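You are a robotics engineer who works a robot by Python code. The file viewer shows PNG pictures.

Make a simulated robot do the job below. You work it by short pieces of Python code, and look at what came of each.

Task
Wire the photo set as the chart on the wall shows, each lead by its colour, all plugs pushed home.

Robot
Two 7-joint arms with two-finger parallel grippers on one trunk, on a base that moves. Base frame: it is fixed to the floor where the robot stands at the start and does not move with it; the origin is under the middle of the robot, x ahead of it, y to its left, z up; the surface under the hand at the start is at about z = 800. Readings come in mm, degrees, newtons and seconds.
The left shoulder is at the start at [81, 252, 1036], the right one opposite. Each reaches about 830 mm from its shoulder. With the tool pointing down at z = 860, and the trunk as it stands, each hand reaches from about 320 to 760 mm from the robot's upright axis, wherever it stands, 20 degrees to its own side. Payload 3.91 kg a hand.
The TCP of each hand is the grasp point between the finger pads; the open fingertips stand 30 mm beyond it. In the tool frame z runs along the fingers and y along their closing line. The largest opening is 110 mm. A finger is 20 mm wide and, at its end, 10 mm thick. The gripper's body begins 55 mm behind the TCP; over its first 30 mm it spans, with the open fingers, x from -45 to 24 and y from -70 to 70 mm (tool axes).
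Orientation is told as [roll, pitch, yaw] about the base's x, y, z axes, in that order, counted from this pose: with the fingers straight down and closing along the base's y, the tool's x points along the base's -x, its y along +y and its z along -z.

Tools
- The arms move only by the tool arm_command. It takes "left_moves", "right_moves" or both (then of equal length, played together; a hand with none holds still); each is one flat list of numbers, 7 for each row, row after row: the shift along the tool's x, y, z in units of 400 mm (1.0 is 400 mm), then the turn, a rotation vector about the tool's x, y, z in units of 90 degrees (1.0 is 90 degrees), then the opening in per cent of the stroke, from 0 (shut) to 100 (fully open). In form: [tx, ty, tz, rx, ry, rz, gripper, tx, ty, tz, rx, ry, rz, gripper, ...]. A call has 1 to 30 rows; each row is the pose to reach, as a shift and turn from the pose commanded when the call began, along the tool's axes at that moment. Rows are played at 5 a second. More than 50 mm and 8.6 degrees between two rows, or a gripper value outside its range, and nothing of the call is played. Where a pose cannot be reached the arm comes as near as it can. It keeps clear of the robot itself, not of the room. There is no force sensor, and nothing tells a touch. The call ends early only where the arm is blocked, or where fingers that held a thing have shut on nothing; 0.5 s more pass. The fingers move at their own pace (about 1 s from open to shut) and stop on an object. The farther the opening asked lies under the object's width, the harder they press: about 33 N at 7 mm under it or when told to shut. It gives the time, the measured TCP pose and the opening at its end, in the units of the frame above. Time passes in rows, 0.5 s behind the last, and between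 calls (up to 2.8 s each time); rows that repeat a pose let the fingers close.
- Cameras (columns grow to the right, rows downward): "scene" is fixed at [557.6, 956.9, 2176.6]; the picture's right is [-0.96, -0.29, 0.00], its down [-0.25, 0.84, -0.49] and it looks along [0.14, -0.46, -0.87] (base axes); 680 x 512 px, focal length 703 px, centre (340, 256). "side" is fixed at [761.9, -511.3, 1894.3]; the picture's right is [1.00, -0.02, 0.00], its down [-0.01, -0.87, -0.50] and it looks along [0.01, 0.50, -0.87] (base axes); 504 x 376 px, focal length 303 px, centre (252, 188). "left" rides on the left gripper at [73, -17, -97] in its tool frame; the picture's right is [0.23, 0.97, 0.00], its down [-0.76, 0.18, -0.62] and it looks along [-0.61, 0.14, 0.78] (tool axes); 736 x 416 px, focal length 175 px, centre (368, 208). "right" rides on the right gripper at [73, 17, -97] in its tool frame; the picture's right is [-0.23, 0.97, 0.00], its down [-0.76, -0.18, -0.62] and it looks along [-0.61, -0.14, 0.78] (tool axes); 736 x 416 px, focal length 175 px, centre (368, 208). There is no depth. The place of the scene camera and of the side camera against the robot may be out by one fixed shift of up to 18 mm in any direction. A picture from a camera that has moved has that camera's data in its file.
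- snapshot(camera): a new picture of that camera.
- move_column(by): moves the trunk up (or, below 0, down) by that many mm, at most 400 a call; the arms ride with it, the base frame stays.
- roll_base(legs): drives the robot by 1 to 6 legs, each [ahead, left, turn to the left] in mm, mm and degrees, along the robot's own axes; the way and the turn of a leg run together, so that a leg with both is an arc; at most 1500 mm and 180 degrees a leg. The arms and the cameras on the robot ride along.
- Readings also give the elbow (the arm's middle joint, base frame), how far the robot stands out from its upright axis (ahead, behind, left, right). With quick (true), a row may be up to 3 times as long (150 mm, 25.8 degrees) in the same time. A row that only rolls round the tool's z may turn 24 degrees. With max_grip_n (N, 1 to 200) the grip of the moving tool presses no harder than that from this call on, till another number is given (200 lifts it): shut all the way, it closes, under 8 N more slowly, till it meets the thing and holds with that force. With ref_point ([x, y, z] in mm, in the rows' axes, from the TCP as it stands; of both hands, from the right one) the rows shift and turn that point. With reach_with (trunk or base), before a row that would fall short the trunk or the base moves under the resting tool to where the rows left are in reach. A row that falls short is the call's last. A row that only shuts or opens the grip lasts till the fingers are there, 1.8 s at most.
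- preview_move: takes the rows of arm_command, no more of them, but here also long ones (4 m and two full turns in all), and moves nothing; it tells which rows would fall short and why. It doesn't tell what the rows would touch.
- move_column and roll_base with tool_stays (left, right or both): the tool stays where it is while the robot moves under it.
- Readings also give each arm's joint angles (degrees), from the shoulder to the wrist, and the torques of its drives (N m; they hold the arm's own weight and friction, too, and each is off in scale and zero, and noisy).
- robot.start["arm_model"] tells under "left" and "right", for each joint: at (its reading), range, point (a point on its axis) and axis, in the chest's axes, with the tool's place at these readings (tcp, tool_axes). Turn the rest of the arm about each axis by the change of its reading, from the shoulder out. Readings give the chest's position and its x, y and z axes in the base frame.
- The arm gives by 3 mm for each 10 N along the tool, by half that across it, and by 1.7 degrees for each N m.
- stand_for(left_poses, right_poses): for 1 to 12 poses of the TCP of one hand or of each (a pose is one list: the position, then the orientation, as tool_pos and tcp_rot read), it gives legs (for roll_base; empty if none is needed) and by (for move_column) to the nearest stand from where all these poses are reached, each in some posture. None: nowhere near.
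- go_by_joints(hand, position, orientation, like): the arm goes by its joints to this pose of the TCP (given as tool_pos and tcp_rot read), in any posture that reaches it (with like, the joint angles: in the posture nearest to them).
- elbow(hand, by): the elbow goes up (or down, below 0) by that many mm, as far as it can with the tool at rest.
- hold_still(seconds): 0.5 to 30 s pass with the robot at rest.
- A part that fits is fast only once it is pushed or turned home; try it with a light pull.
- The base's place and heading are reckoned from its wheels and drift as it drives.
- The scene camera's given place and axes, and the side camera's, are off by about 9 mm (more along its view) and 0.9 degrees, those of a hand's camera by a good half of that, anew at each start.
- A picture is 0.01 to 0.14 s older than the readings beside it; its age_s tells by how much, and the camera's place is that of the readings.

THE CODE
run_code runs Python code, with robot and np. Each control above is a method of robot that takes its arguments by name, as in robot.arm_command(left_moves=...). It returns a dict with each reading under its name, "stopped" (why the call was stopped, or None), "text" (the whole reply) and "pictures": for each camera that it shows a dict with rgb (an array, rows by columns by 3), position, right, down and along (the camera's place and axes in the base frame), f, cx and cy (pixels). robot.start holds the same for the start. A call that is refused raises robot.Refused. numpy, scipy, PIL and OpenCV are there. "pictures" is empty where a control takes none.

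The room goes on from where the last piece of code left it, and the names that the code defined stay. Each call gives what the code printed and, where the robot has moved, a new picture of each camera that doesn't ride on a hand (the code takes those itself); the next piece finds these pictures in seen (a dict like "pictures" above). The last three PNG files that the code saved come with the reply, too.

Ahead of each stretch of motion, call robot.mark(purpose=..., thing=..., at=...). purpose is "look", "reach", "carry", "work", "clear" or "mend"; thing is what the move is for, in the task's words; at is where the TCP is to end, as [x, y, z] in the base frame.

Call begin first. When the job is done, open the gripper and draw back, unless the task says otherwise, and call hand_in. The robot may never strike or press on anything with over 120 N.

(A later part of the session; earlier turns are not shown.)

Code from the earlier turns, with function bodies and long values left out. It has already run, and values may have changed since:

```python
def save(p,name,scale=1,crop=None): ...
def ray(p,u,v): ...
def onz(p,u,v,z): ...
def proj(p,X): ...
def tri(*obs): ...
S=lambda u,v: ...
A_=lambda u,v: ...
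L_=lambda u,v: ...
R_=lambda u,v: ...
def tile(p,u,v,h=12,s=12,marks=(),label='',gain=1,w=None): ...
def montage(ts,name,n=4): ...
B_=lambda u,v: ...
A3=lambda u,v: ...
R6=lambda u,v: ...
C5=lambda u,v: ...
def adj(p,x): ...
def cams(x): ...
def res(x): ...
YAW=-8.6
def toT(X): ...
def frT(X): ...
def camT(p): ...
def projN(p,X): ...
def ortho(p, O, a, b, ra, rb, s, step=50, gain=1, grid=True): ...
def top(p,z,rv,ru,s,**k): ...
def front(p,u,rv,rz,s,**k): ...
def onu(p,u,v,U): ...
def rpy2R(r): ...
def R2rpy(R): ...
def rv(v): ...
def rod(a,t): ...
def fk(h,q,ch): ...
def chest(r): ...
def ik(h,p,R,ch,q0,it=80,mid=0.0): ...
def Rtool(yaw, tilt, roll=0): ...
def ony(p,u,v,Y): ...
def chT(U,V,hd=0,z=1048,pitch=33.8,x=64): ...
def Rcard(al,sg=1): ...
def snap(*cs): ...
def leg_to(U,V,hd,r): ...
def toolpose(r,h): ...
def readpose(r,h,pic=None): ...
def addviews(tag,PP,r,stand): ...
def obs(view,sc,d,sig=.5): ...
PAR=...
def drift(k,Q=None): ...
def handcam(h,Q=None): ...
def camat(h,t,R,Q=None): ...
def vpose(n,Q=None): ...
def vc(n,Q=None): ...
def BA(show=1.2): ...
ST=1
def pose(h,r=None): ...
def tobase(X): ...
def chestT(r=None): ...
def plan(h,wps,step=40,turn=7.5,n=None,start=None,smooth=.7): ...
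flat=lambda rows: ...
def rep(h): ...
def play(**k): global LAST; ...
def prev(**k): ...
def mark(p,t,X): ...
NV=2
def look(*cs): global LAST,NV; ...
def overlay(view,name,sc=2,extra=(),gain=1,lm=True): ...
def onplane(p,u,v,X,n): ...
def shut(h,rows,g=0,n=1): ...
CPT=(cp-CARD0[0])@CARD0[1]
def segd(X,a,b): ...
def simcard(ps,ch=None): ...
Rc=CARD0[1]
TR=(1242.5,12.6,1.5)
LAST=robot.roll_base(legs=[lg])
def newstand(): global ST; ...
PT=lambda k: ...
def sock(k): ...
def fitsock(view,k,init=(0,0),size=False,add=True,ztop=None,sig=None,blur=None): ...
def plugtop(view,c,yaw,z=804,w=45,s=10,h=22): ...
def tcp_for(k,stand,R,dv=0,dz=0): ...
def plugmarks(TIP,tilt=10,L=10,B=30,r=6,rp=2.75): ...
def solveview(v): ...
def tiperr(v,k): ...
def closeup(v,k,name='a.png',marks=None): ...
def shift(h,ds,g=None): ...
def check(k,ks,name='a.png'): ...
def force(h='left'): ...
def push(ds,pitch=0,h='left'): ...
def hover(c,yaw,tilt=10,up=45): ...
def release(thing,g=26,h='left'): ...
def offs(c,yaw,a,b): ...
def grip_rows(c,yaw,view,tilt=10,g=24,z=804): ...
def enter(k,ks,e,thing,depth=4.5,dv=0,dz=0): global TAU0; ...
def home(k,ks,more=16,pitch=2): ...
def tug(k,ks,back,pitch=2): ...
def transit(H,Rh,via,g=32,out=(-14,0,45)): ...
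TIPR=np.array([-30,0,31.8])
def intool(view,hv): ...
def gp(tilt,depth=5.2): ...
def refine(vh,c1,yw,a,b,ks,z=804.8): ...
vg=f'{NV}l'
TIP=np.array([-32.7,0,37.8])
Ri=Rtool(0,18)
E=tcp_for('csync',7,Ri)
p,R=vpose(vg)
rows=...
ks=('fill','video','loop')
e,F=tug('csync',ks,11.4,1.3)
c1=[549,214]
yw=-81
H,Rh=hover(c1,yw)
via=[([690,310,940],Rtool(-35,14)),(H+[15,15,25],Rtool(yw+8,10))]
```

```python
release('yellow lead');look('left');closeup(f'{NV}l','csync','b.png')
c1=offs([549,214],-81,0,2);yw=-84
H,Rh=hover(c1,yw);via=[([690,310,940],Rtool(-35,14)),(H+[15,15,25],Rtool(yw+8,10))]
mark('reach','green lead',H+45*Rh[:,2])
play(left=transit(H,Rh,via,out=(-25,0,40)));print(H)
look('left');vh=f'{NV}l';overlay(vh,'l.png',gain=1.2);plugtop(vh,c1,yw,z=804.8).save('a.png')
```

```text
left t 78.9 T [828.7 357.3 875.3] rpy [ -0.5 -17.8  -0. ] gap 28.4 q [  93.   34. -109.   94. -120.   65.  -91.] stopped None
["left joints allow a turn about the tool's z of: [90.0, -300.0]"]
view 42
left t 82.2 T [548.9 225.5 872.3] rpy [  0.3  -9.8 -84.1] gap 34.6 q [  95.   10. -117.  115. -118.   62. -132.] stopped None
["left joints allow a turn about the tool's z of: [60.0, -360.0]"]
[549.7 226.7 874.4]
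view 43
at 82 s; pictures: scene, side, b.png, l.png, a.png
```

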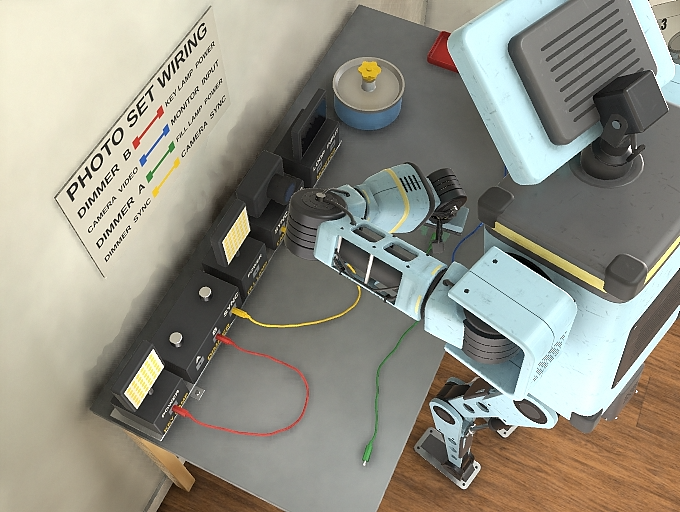

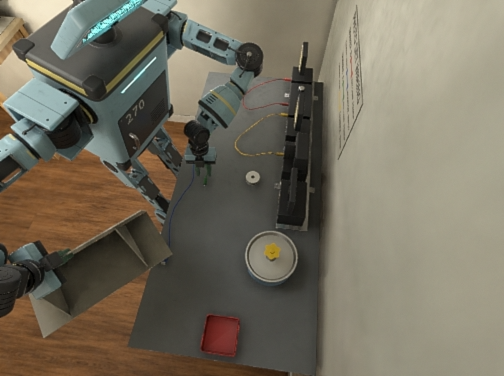

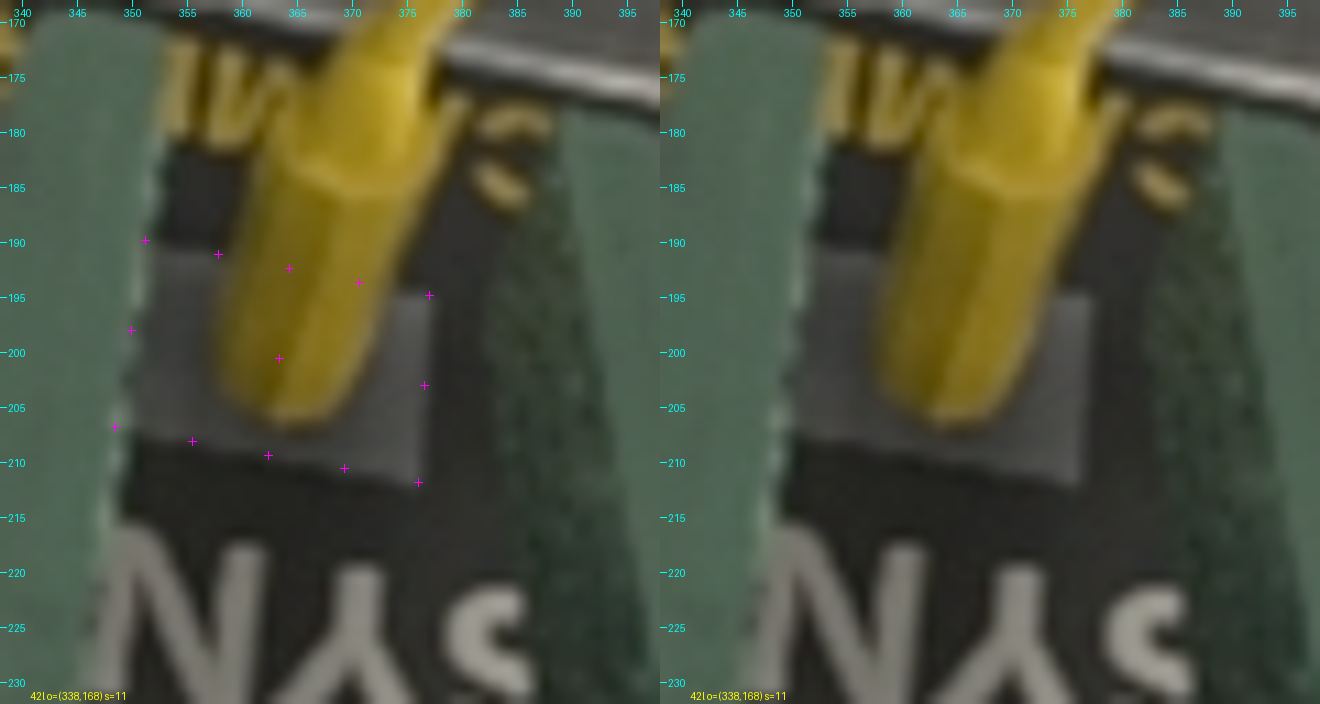

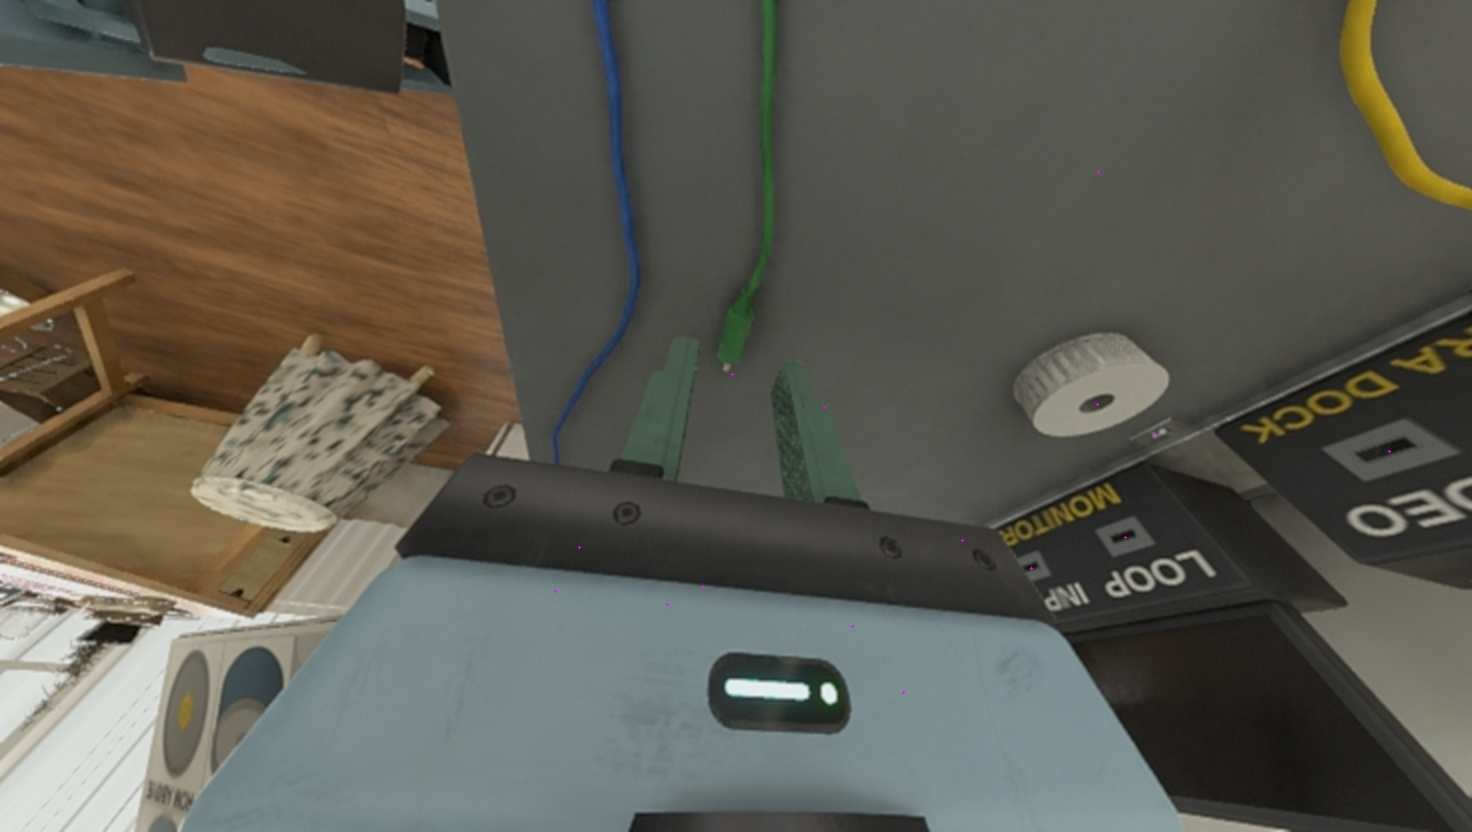

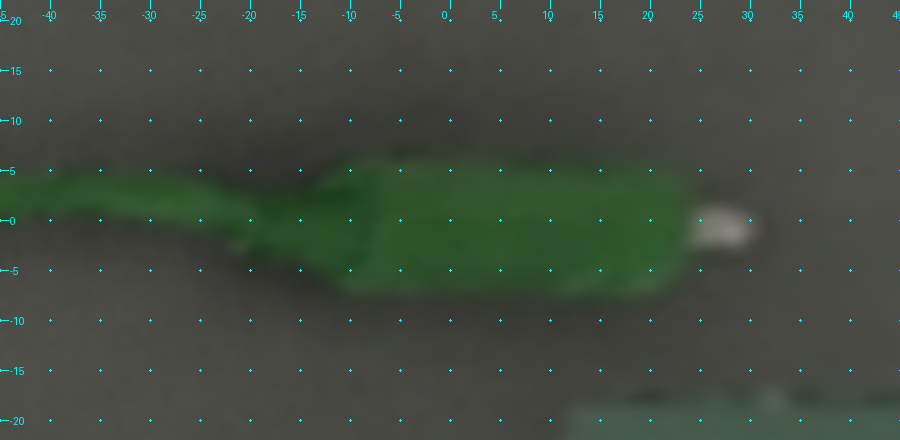

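```python
c2=refine(vh,c1,yw,0,-.7,('video','loop'));yw=-84.3
rows,X=grip_rows(c2,yw,vh,z=804.4);mark('reach','green lead',X)
play(left=rows);print(X)
look('left');vg=f'{NV}l';overlay(vg,'l.png',gain=1.2)
fitsock(vg,'loop');solveview(vg);t,R=vpose(vg);print(t,R2rpy(R))
TIPn=R.T@(np.array(offs(c2,yw,30,0)+[805.])-t);print(TIPn);TIPn[1]=0
montage([tile(vc('21l'),368,190,28,12,plugmarks(TIPR),'red',gain=1.4,w=22),tile(vc(vg),368,190,28,12,plugmarks(TIPn),vg,gain=1.4,w=22)],'a.png')
```

```text
43l video dV,dZ,w,h [-0.54, -0.98, 26.0, 20.0] rms 3.1 n 2246
43l loop dV,dZ,w,h [-0.78, -0.95, 26.0, 20.0] rms 2.4 n 708
view corr [0.27, 0.24, 0.38, 0.01, -0.09, 0.05] res [ 0.   0.3  0.2 -0.1]
left t 83.9 T [550.7 219.8 830.3] rpy [  0.   -9.7 -83.9] gap 11.5 q [  90.    9. -119.  109. -121.   59. -134.] stopped None
["left joints allow a turn about the tool's z of: [60.0, -360.0]"]
[550.3 218.8 830.5]
view 44
44l loop dV,dZ,w,h [-0.78, -1.44, 26.0, 20.0] rms 2.3 n 1076
view corr [0.24, 0.29, 0.61, -0.02, -0.13, 0.07] res [0.3 0.3]
[551.2 219.1 830.6] [  0.1  -9.8 -83.9]
[-29.9  -1.2  31.1]
at 84 s; pictures: scene, side, l.png, a.png
```

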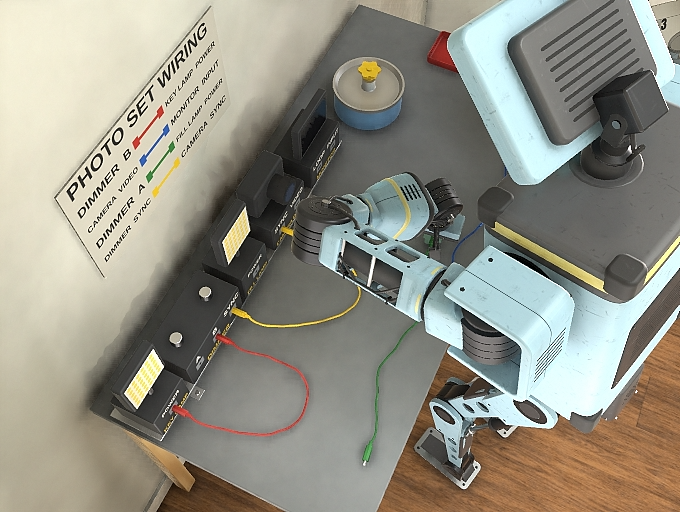

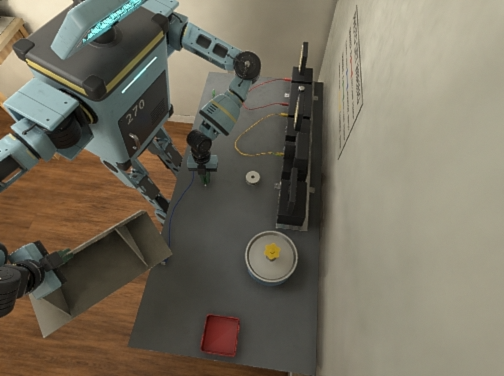

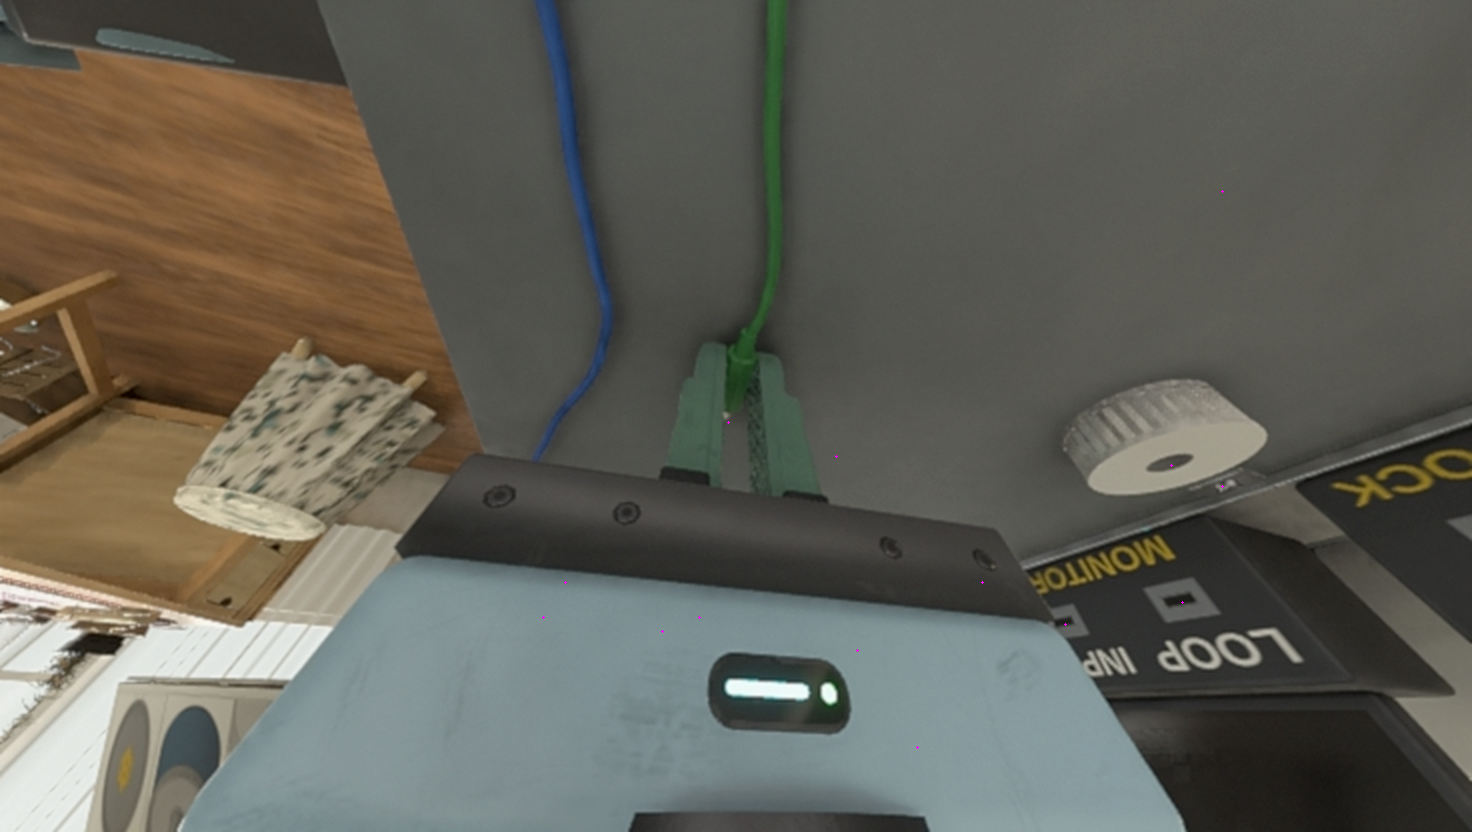

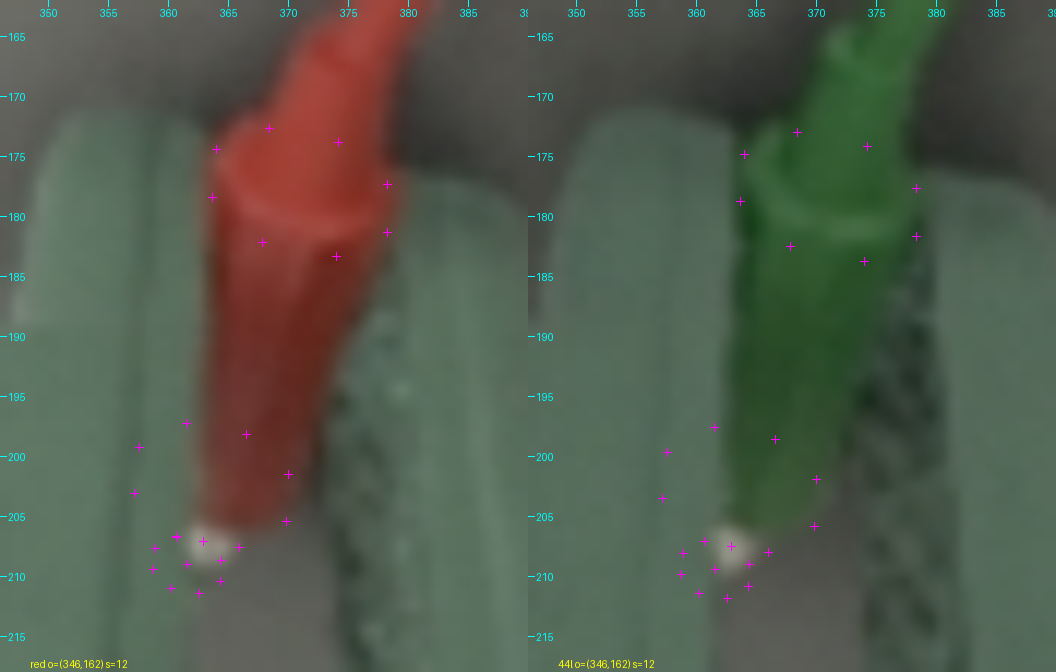

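```python
TIP=np.array([-29.9,0,31.4]);Ri=Rtool(0,9.8)
E=tcp_for('fill',7,Ri,dz=1);p,R=vpose(vg)
rows,ps=plan('left',[(p+[8,8,52],Rtool(-80,10)),([685,385,908],Rtool(-28,10)),(E+[-35,-3,3],Rtool(-2,10)),(E,Ri)],step=35,start=(p,R))
prev(left=rows)
mark('carry','green lead',E)
play(left=rows)
ks=('A','video')
e=check('fill',ks);overlay(f'{NV}l','l.png',gain=1.2)
```

```text
{'left': 15} every row is in reach
left t 87.3 T [817.6 476.3 875. ] rpy [-0.3 -9.8 -0.2] gap 11.4 q [  96.   51. -112.  100. -111.   61. -105.] stopped None
["left joints allow a turn about the tool's z of: [70.0, -290.0]"]
view 45
45l A dV,dZ,w,h [1.0, 0.42, 26.0, 20.0] rms 5.2 n 505
45l video dV,dZ,w,h [1.55, 0.19, 26.0, 20.0] rms 3.4 n 1328
view corr [-0.25, -0.68, -0.05, -0.1, 0.01, -0.09] res [-0.2 -0.3 -0.2 -0.1]
tip - socket [-6.12, -1.04, -0.31] rpy [-0.4 -9.8 -0.2]
torques [11.8, 1.65, 7.74, 0.48, -0.05, -0.54, 0.31]
at 87 s; pictures: scene, side, a.png, l.png
```

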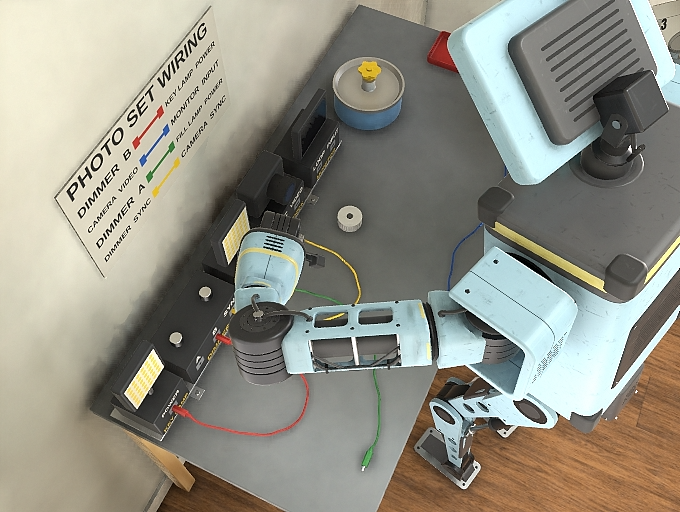

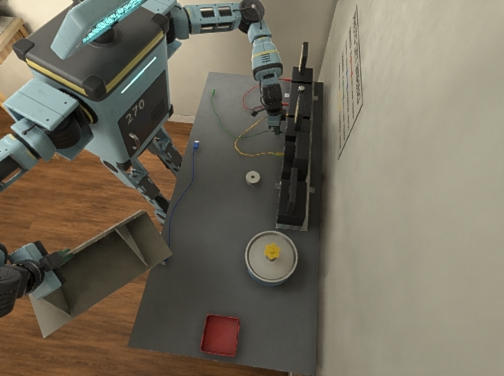

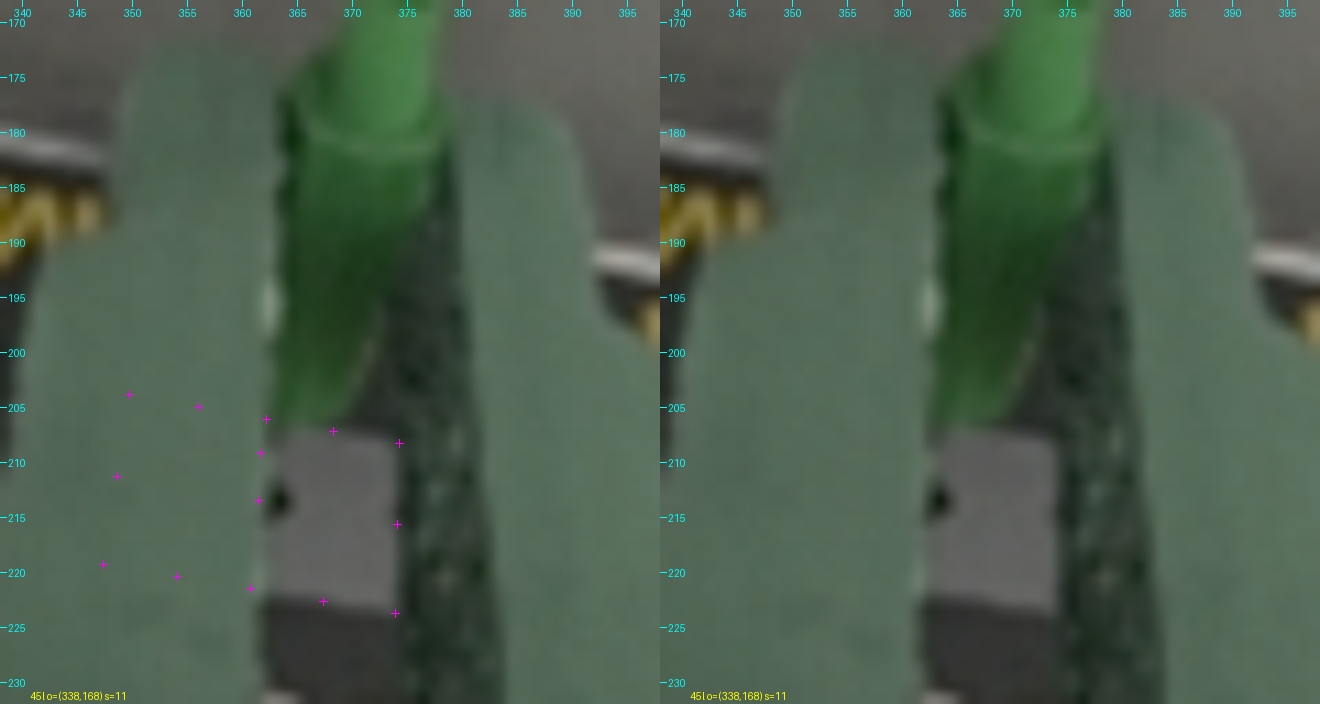

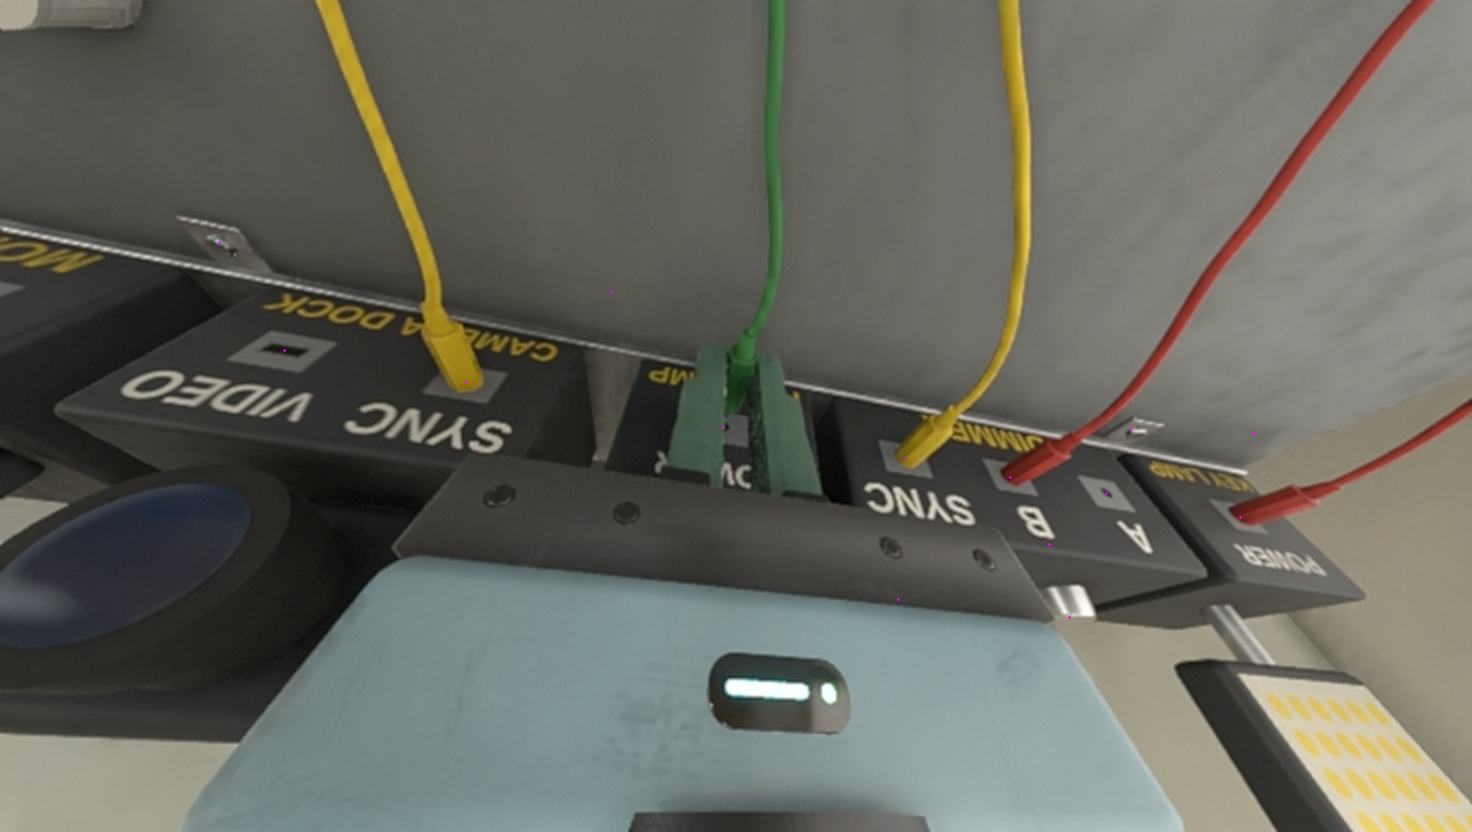

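```python
e,F=enter('fill',ks,e,'green lead',depth=4.7,dz=-.2)
if F[0]<6 and e[0]>2.5:
    e,F=home('fill',ks,more=16.5,pitch=1.3)
    if e[0]>10.8: e,F=tug('fill',ks,21.2-e[0]+2.5,1.3)
look('scene','side')
montage([top(vc(f'{NV}scene'),804,(880,300),(880,420),1.5),top(vc(f'{NV}side'),804,(880,300),(880,420),1.5)],'c.png',2)
```

```text
left t 88.4 T [826.7 476.3 874.8] rpy [-0.2 -9.8 -0.2] gap 11.4 q [  96.   50. -112.   98. -110.   60. -107.] stopped None
["left joints allow a turn about the tool's z of: [70.0, -290.0]"]
view 46
46l A dV,dZ,w,h [1.07, -0.14, 26.0, 20.0] rms 5.2 n 515
46l video dV,dZ,w,h [1.05, 0.05, 26.0, 20.0] rms 3.5 n 1428
view corr [-0.08, -0.47, 0.11, -0.05, -0.0, -0.08] res [-0.2 -0.2  0.  -0.1]
tip - socket [3.01, -0.6, -0.52] rpy [-0.3 -9.7 -0.2]
torques [12.18, 0.31, 8.51, -0.75, -0.17, -0.75, 0.32]
force on socket [ 1.8 -0.7 -0.8]
left t 89.4 T [834.9 474.7 874.1] rpy [-0.1 -9.6 -0.2] gap 11.4 q [  95.   49. -111.   96. -108.   60. -109.] stopped None
["left joints allow a turn about the tool's z of: [60.0, -290.0]"]
view 47
47l A dV,dZ,w,h [-0.69, -0.15, 26.0, 20.0] rms 5.3 n 532
47l video dV,dZ,w,h [0.1, -0.35, 26.0, 20.0] rms 3.7 n 1532
view corr [-0.18, 0.02, 0.41, 0.0, -0.0, 0.03] res [ 0.2 -0.1  0.1  0.1]
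tip - socket [11.67, -0.69, -0.63] rpy [-0.1 -9.6 -0.2]
torques [15.75, 2.23, 10.42, -7.42, -2.34, -2.21, 0.2]
force on socket [19.1 -2.5 -8.5]
left t 90.2 T [834.6 474.7 873.8] rpy [ -0.2 -10.2  -0.1] gap 11.4 q [  96.   50. -113.   97. -109.   60. -107.] stopped None
["left joints allow a turn about the tool's z of: [60.0, -290.0]"]
view 48
48l A dV,dZ,w,h [1.2, -1.26, 26.0, 20.0] rms 5.5 n 527
48l video dV,dZ,w,h [-0.68, -0.75, 26.0, 20.0] rms 3.8 n 1547
view corr [0.46, 0.06, 0.47, 0.04, -0.02, -0.02] res [-0.  -0.   0.4  0.1]
tip - socket [11.6, -0.61, -0.55] rpy [ -0.2 -10.2  -0.1]
torques [9.9, -0.97, 6.33, 1.52, 0.52, -0.75, 0.24]
force on socket [-1.6 -2.1 -4. ]
view 49
at 90 s; pictures: scene, side, b.png, a.png, c.png
```

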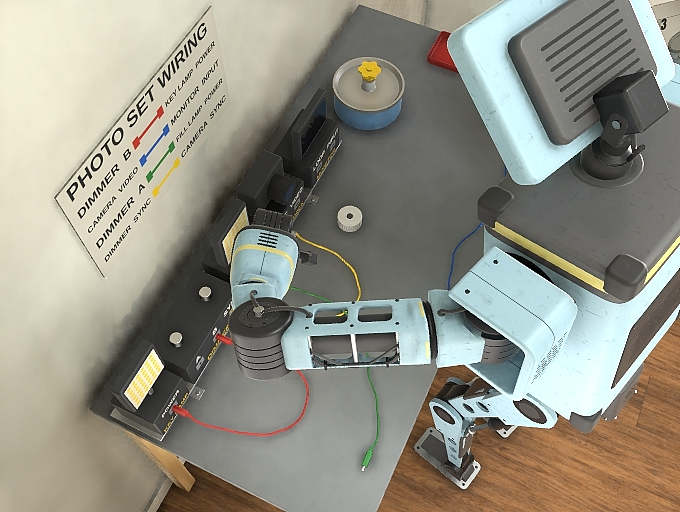

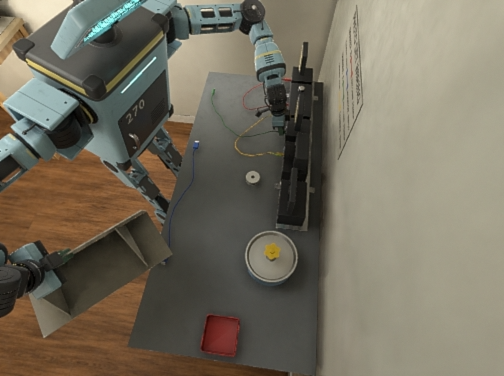

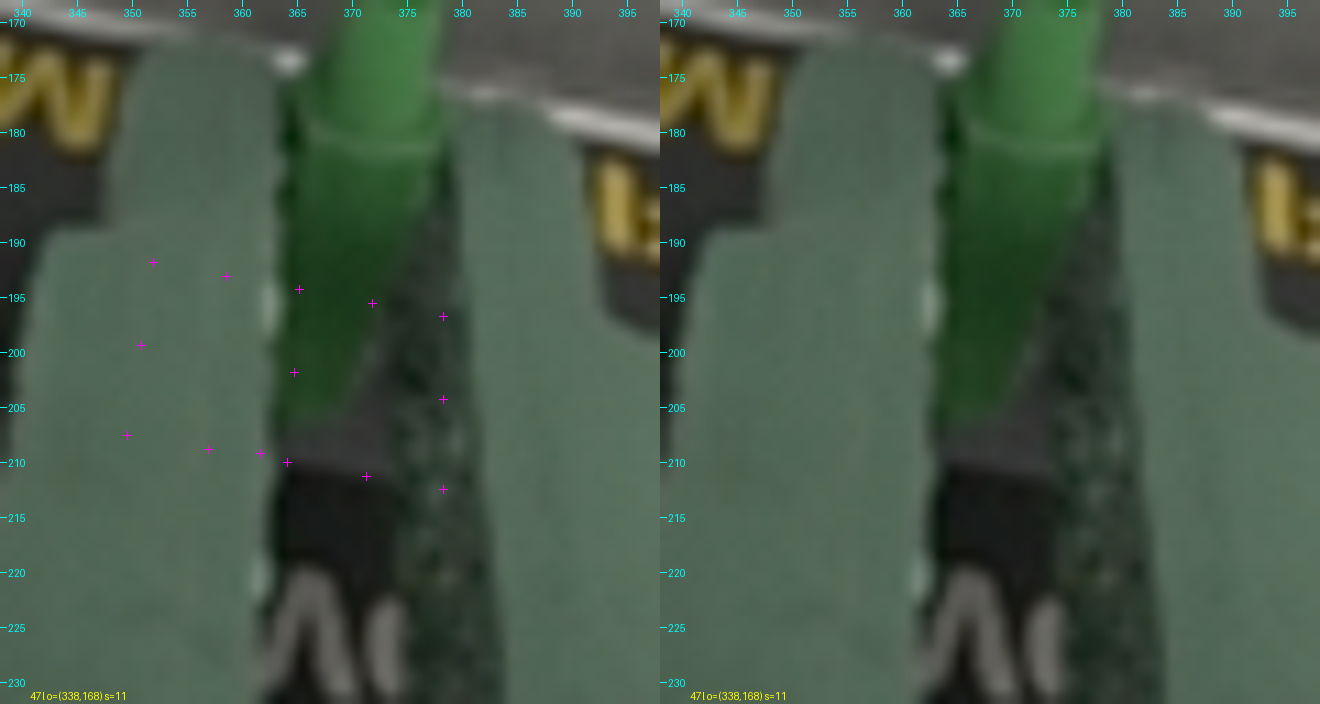

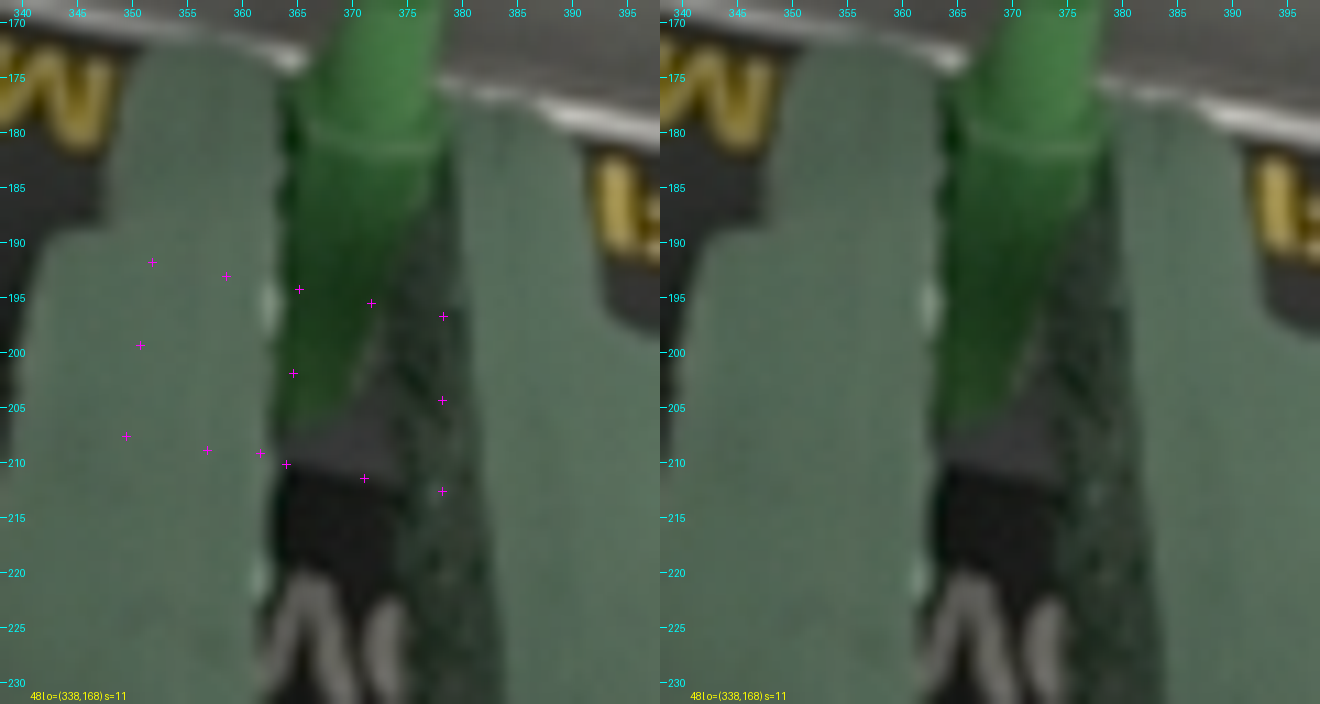

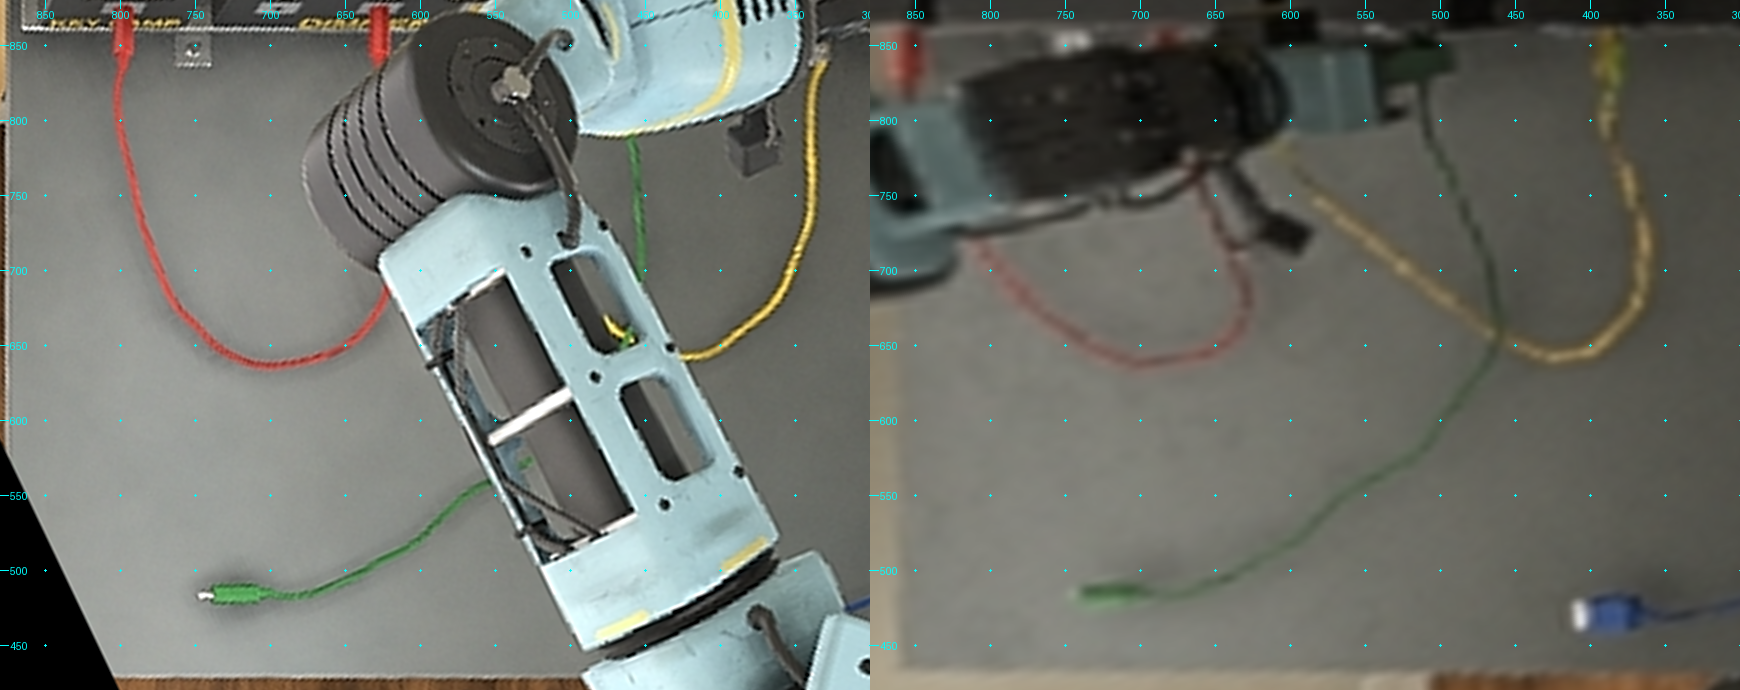

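```python
qL=LAST['left_joint angles'];qRc=[104,0,-73,35,112,-98,-22]
pc,Rcc=pose('right');b0=np.array([279,334,0.]);
for U,V,hd in((275,400,15),(280,440,10),(280,470,6),(280,500,3)):
    ch=chT(U,V,hd,*TR);out=[]
    for h,p,R,q0 in(('left',[484,714,831],Rtool(90,10),qL),('left',[484,706,890],Rtool(90,10),qL),('left',[842,705,875],Rtool(0,10),qL),('right',[745,617,1062],Rc,qRc),('right',[735,617,1125],Rc,qRc)):
        q,e_,a,pt=ik(h,np.array(p),R,ch,q0,mid=.2);print(U,V,hd,h,q.round(),round(e_),pt[3].round())
    Rz=rv([0,0,hd+17.6]);X=(pc+CPT@Rcc.T-b0)@Rz.T+[U,V,0];print(' card',X.min(0).round(),X.max(0).round())
```

```text
275 400 15 left [  71.   53. -101.  128. -132.   84.  -23.] 0 [ 346.  938. 1118.]
275 400 15 left [  82.   54. -103.  135. -124.   88.  -19.] 0 [ 360.  945. 1154.]
275 400 15 left [  88.   14.  -97.   49.  -98.   64. -157.] 0 [ 524.  783. 1154.]
275 400 15 right [ 94.  -4. -74.  46. 107. -90. -21.] 0 [ 664.  294. 1197.]
275 400 15 right [100.  -2. -74.  49. 112. -92. -16.] 0 [ 669.  289. 1230.]
 card [ 448. -267.  906.] [ 737.  189. 1173.]
280 440 10 left [  70.   52. -104.  132. -134.   86.  -12.] 0 [ 402.  964. 1109.]
280 440 10 left [  82.   51. -106.  139. -125.   90.   -7.] 0 [ 423.  967. 1148.]
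280 440 10 left [  89.   21.  -99.   62. -101.   64. -145.] 0 [ 547.  837. 1159.]
280 440 10 right [ 94.  -3. -76.  50. 109. -90. -22.] 0 [ 660.  298. 1196.]
280 440 10 right [100.  -2. -75.  53. 113. -93. -17.] 0 [ 664.  293. 1229.]
 card [ 398. -256.  906.] [ 718.  206. 1173.]
280 470 6 left [  70.   49. -107.  134. -135.   88.   -3.] 0 [ 447.  975. 1104.]
280 470 6 left [  82.   48. -109.  141. -125.   91.    2.] 0 [ 473.  974. 1143.]
280 470 6 left [  89.   25.  -99.   69. -103.   64. -138.] 0 [ 566.  867. 1161.]
280 470 6 right [ 94.  -4. -76.  50. 110. -92. -24.] 0 [ 648.  306. 1197.]
280 470 6 right [100.  -3. -76.  54. 114. -94. -19.] 0 [ 652.  300. 1231.]
 card [ 353. -246.  906.] [ 696.  218. 1173.]
280 500 3 left [  72.   45. -110.  135. -135.   89.    5.] 0 [ 491.  979. 1099.]
280 500 3 left [  83.   43. -112.  142. -124.   91.   11.] 0 [ 520.  973. 1142.]
280 500 3 left [  89.   26. -100.   72. -105.   65. -132.] 0 [ 583.  890. 1162.]
280 500 3 right [ 94.  -3. -77.  52. 111. -93. -26.] 0 [ 640.  312. 1197.]
280 500 3 right [100.  -2. -76.  56. 116. -95. -21.] 0 [ 643.  306. 1232.]
 card [ 320. -228.  906.] [ 678.  236. 1173.]
at 90 s; pictures: none, as the robot has not moved
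```

```python
def baseT():
    x,y,h=LAST['robot x, y, heading'];dt,dR=drift(ST);return dR@toT([x,y,0])+dt,h-YAW+PAR[('st',ST)][2]
def before(H,Rh,U,V,hd):
    b,h=baseT();Rz=rv([0,0,h-hd]);return Rz@(H-[U,V,0])+b,Rz@Rh
def drive(U,V,hd):
    global LAST
    dt,dR=drift(ST);t=dR.T@(np.array([U,V,0.])-dt)
    lg=leg_to(t[0],t[1],hd-PAR[('st',ST)][2],LAST);print(lg)
    LAST=robot.roll_base(legs=[lg]);newstand();rep('left');rep('right');print(baseT(),LAST['stopped'])
release('green lead');look('left');closeup(f'{NV}l','fill','b.png')
c1=[484.5,719];yw=90;H,Rh=hover(c1,yw,up=55)
Hb,Rb=before(H,Rh,275,430,12)
rows=transit(Hb,Rb,[([715,473,935],Rtool(30,10))]);pv=robot.preview_move(left_moves=flat(rows))['text'];print(pv,Hb)
if 'every row' in pv:
    mark('reach','green lead',H+55*Rh[:,2])
    play(left=rows);drive(275,430,12)
    look('left','right');vh=f'{NV}l';overlay(vh,'l.png',gain=1.2);plugtop(vh,c1,yw,z=804.8).save('a.png')
```

```text
left t 91.0 T [832.  475.8 872.9] rpy [-0.4 -9.9  0.1] gap 28.5 q [  96.   50. -113.   97. -109.   59. -107.] stopped None
["left joints allow a turn about the tool's z of: [60.0, -290.0]"]
view 50
every row is in reach [596.4 467.8 884.2]
left t 93.7 T [596.6 468.6 884.2] rpy [ 0.1 -9.9 60.2] gap 33.8 q [  88.   50. -113.  137. -124.   84.   -8.] stopped None
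["left joints allow a turn about the tool's z of: [180.0, -210.0]"]
[-8.3680739923751, 98.28109610922003, 29.639101699873272]
left t 95.6 T [484.1 704.3 884.7] rpy [ 0.1 -9.9 89.8] gap 33.8 q [  88.   50. -113.  137. -124.   84.   -9.] stopped None
right t 95.6 T [ 612.2  -44.1 1163.4] rpy [ 31.1 -17.5  63.1] gap 3.0 q [  89.  102.  -66.   98.  128. -114.  -49.] stopped None
(array([274. , 431.7,   0. ]), np.float64(11.660898300126728)) None
view 51
at 96 s; pictures: scene, side, b.png, l.png, a.png
```

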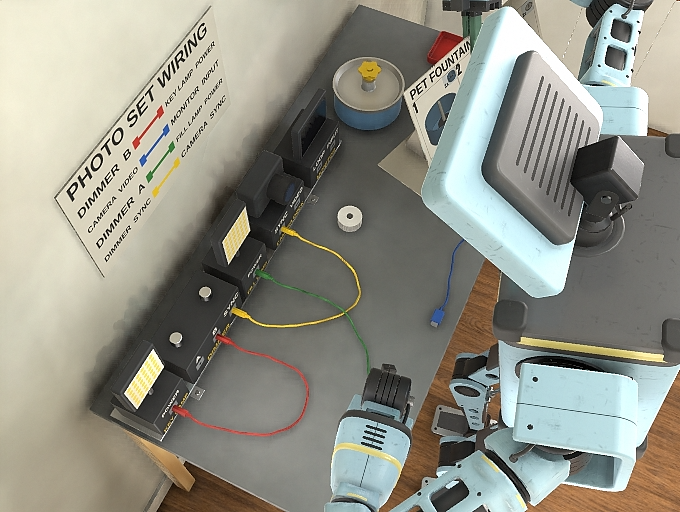

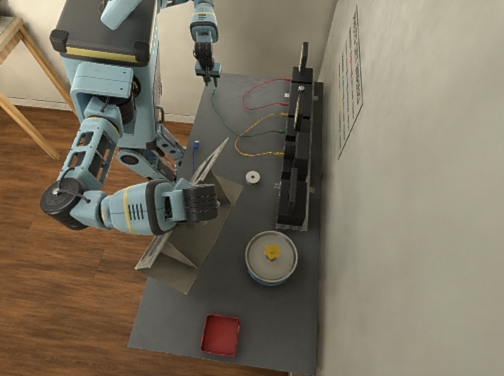

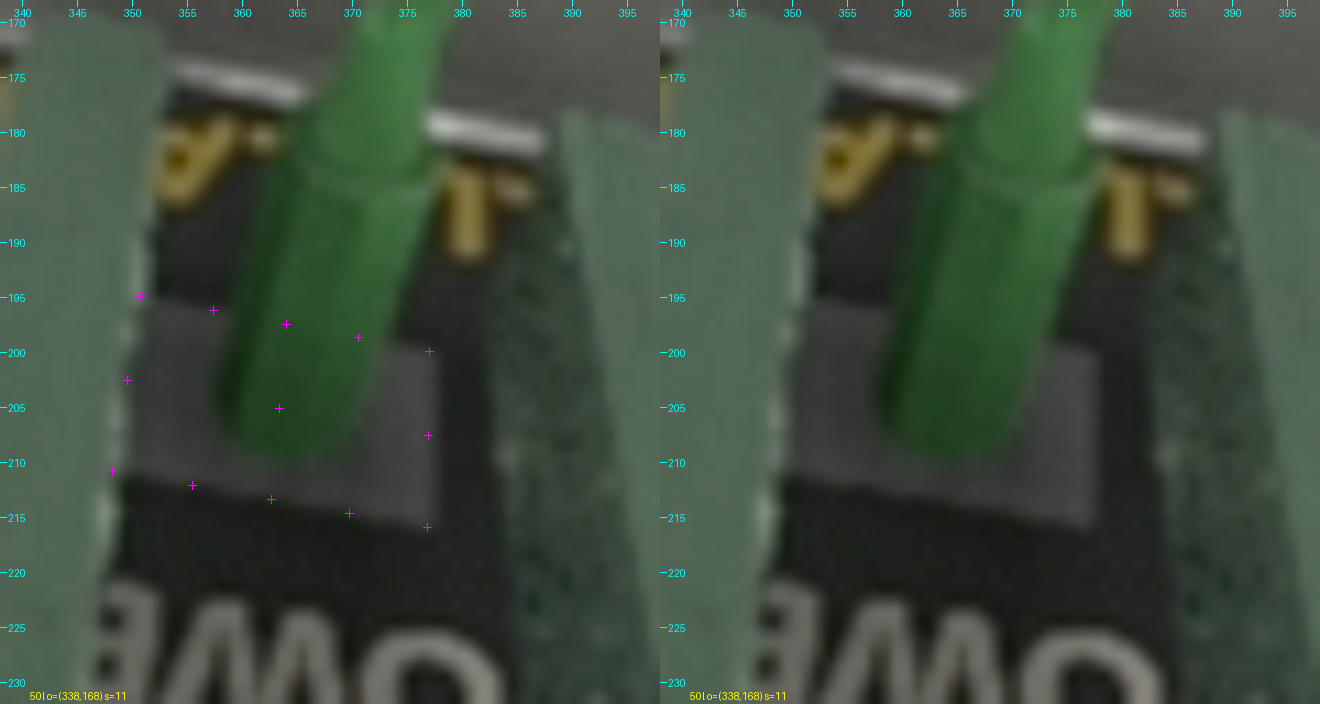

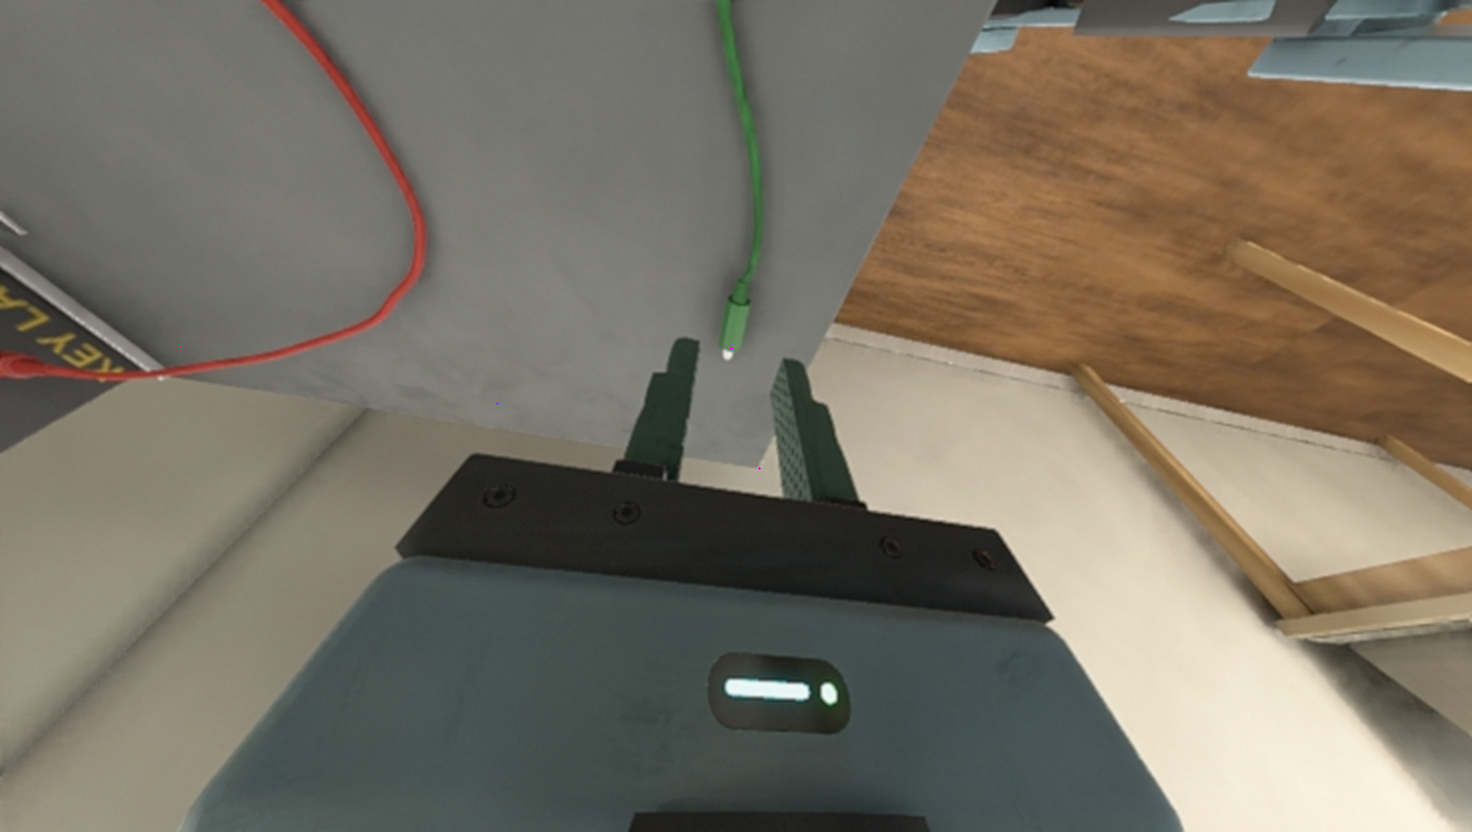

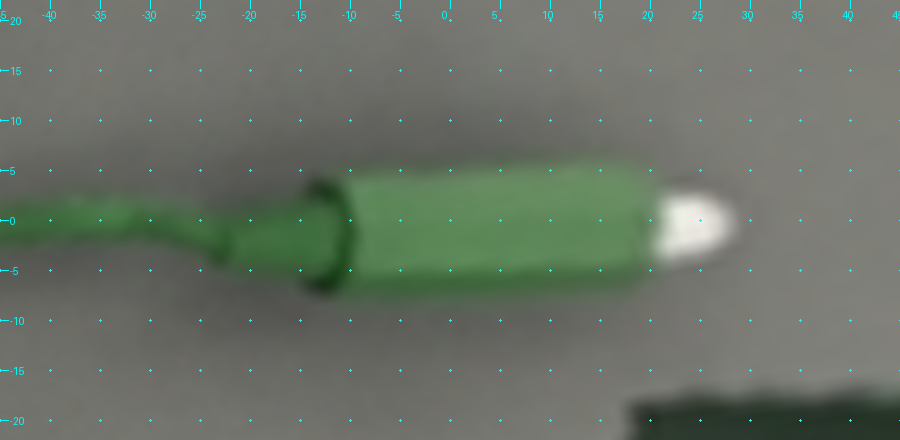

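```python
c2=refine(vh,c1,yw,-2.8,-1.2,());yw=91.8
rows,X=grip_rows(c2,yw,vh,z=804.5);mark('reach','green lead',X)
play(left=rows);print(X)
look('left');vg=f'{NV}l'
t,R=vpose(vg);print(t,R2rpy(R))
TIPn=R.T@(np.array(offs(c2,yw,30,0)+[805.])-t);print(TIPn);TIPn[1]=0
montage([tile(vc('44l'),368,190,28,12,plugmarks(TIP),'prev',gain=1.4,w=22),tile(vc(vg),368,190,28,12,plugmarks(TIPn),vg,gain=1.4,w=22)],'a.png')
overlay('51r','r.png',gain=1.3)
```

```text
left t 97.5 T [484.6 713.2 831.5] rpy [ -0.1 -10.3  91.6] gap 11.7 q [  82.   49. -115.  130. -131.   80.   -8.] stopped None
["left joints allow a turn about the tool's z of: [180.0, -230.0]"]
[485.8 711.6 830.6]
view 52
[485.3 713.  832. ] [ -0.1 -10.2  91.6]
[-27.9  -0.3  32.5]
at 98 s; pictures: scene, side, a.png, r.png
```

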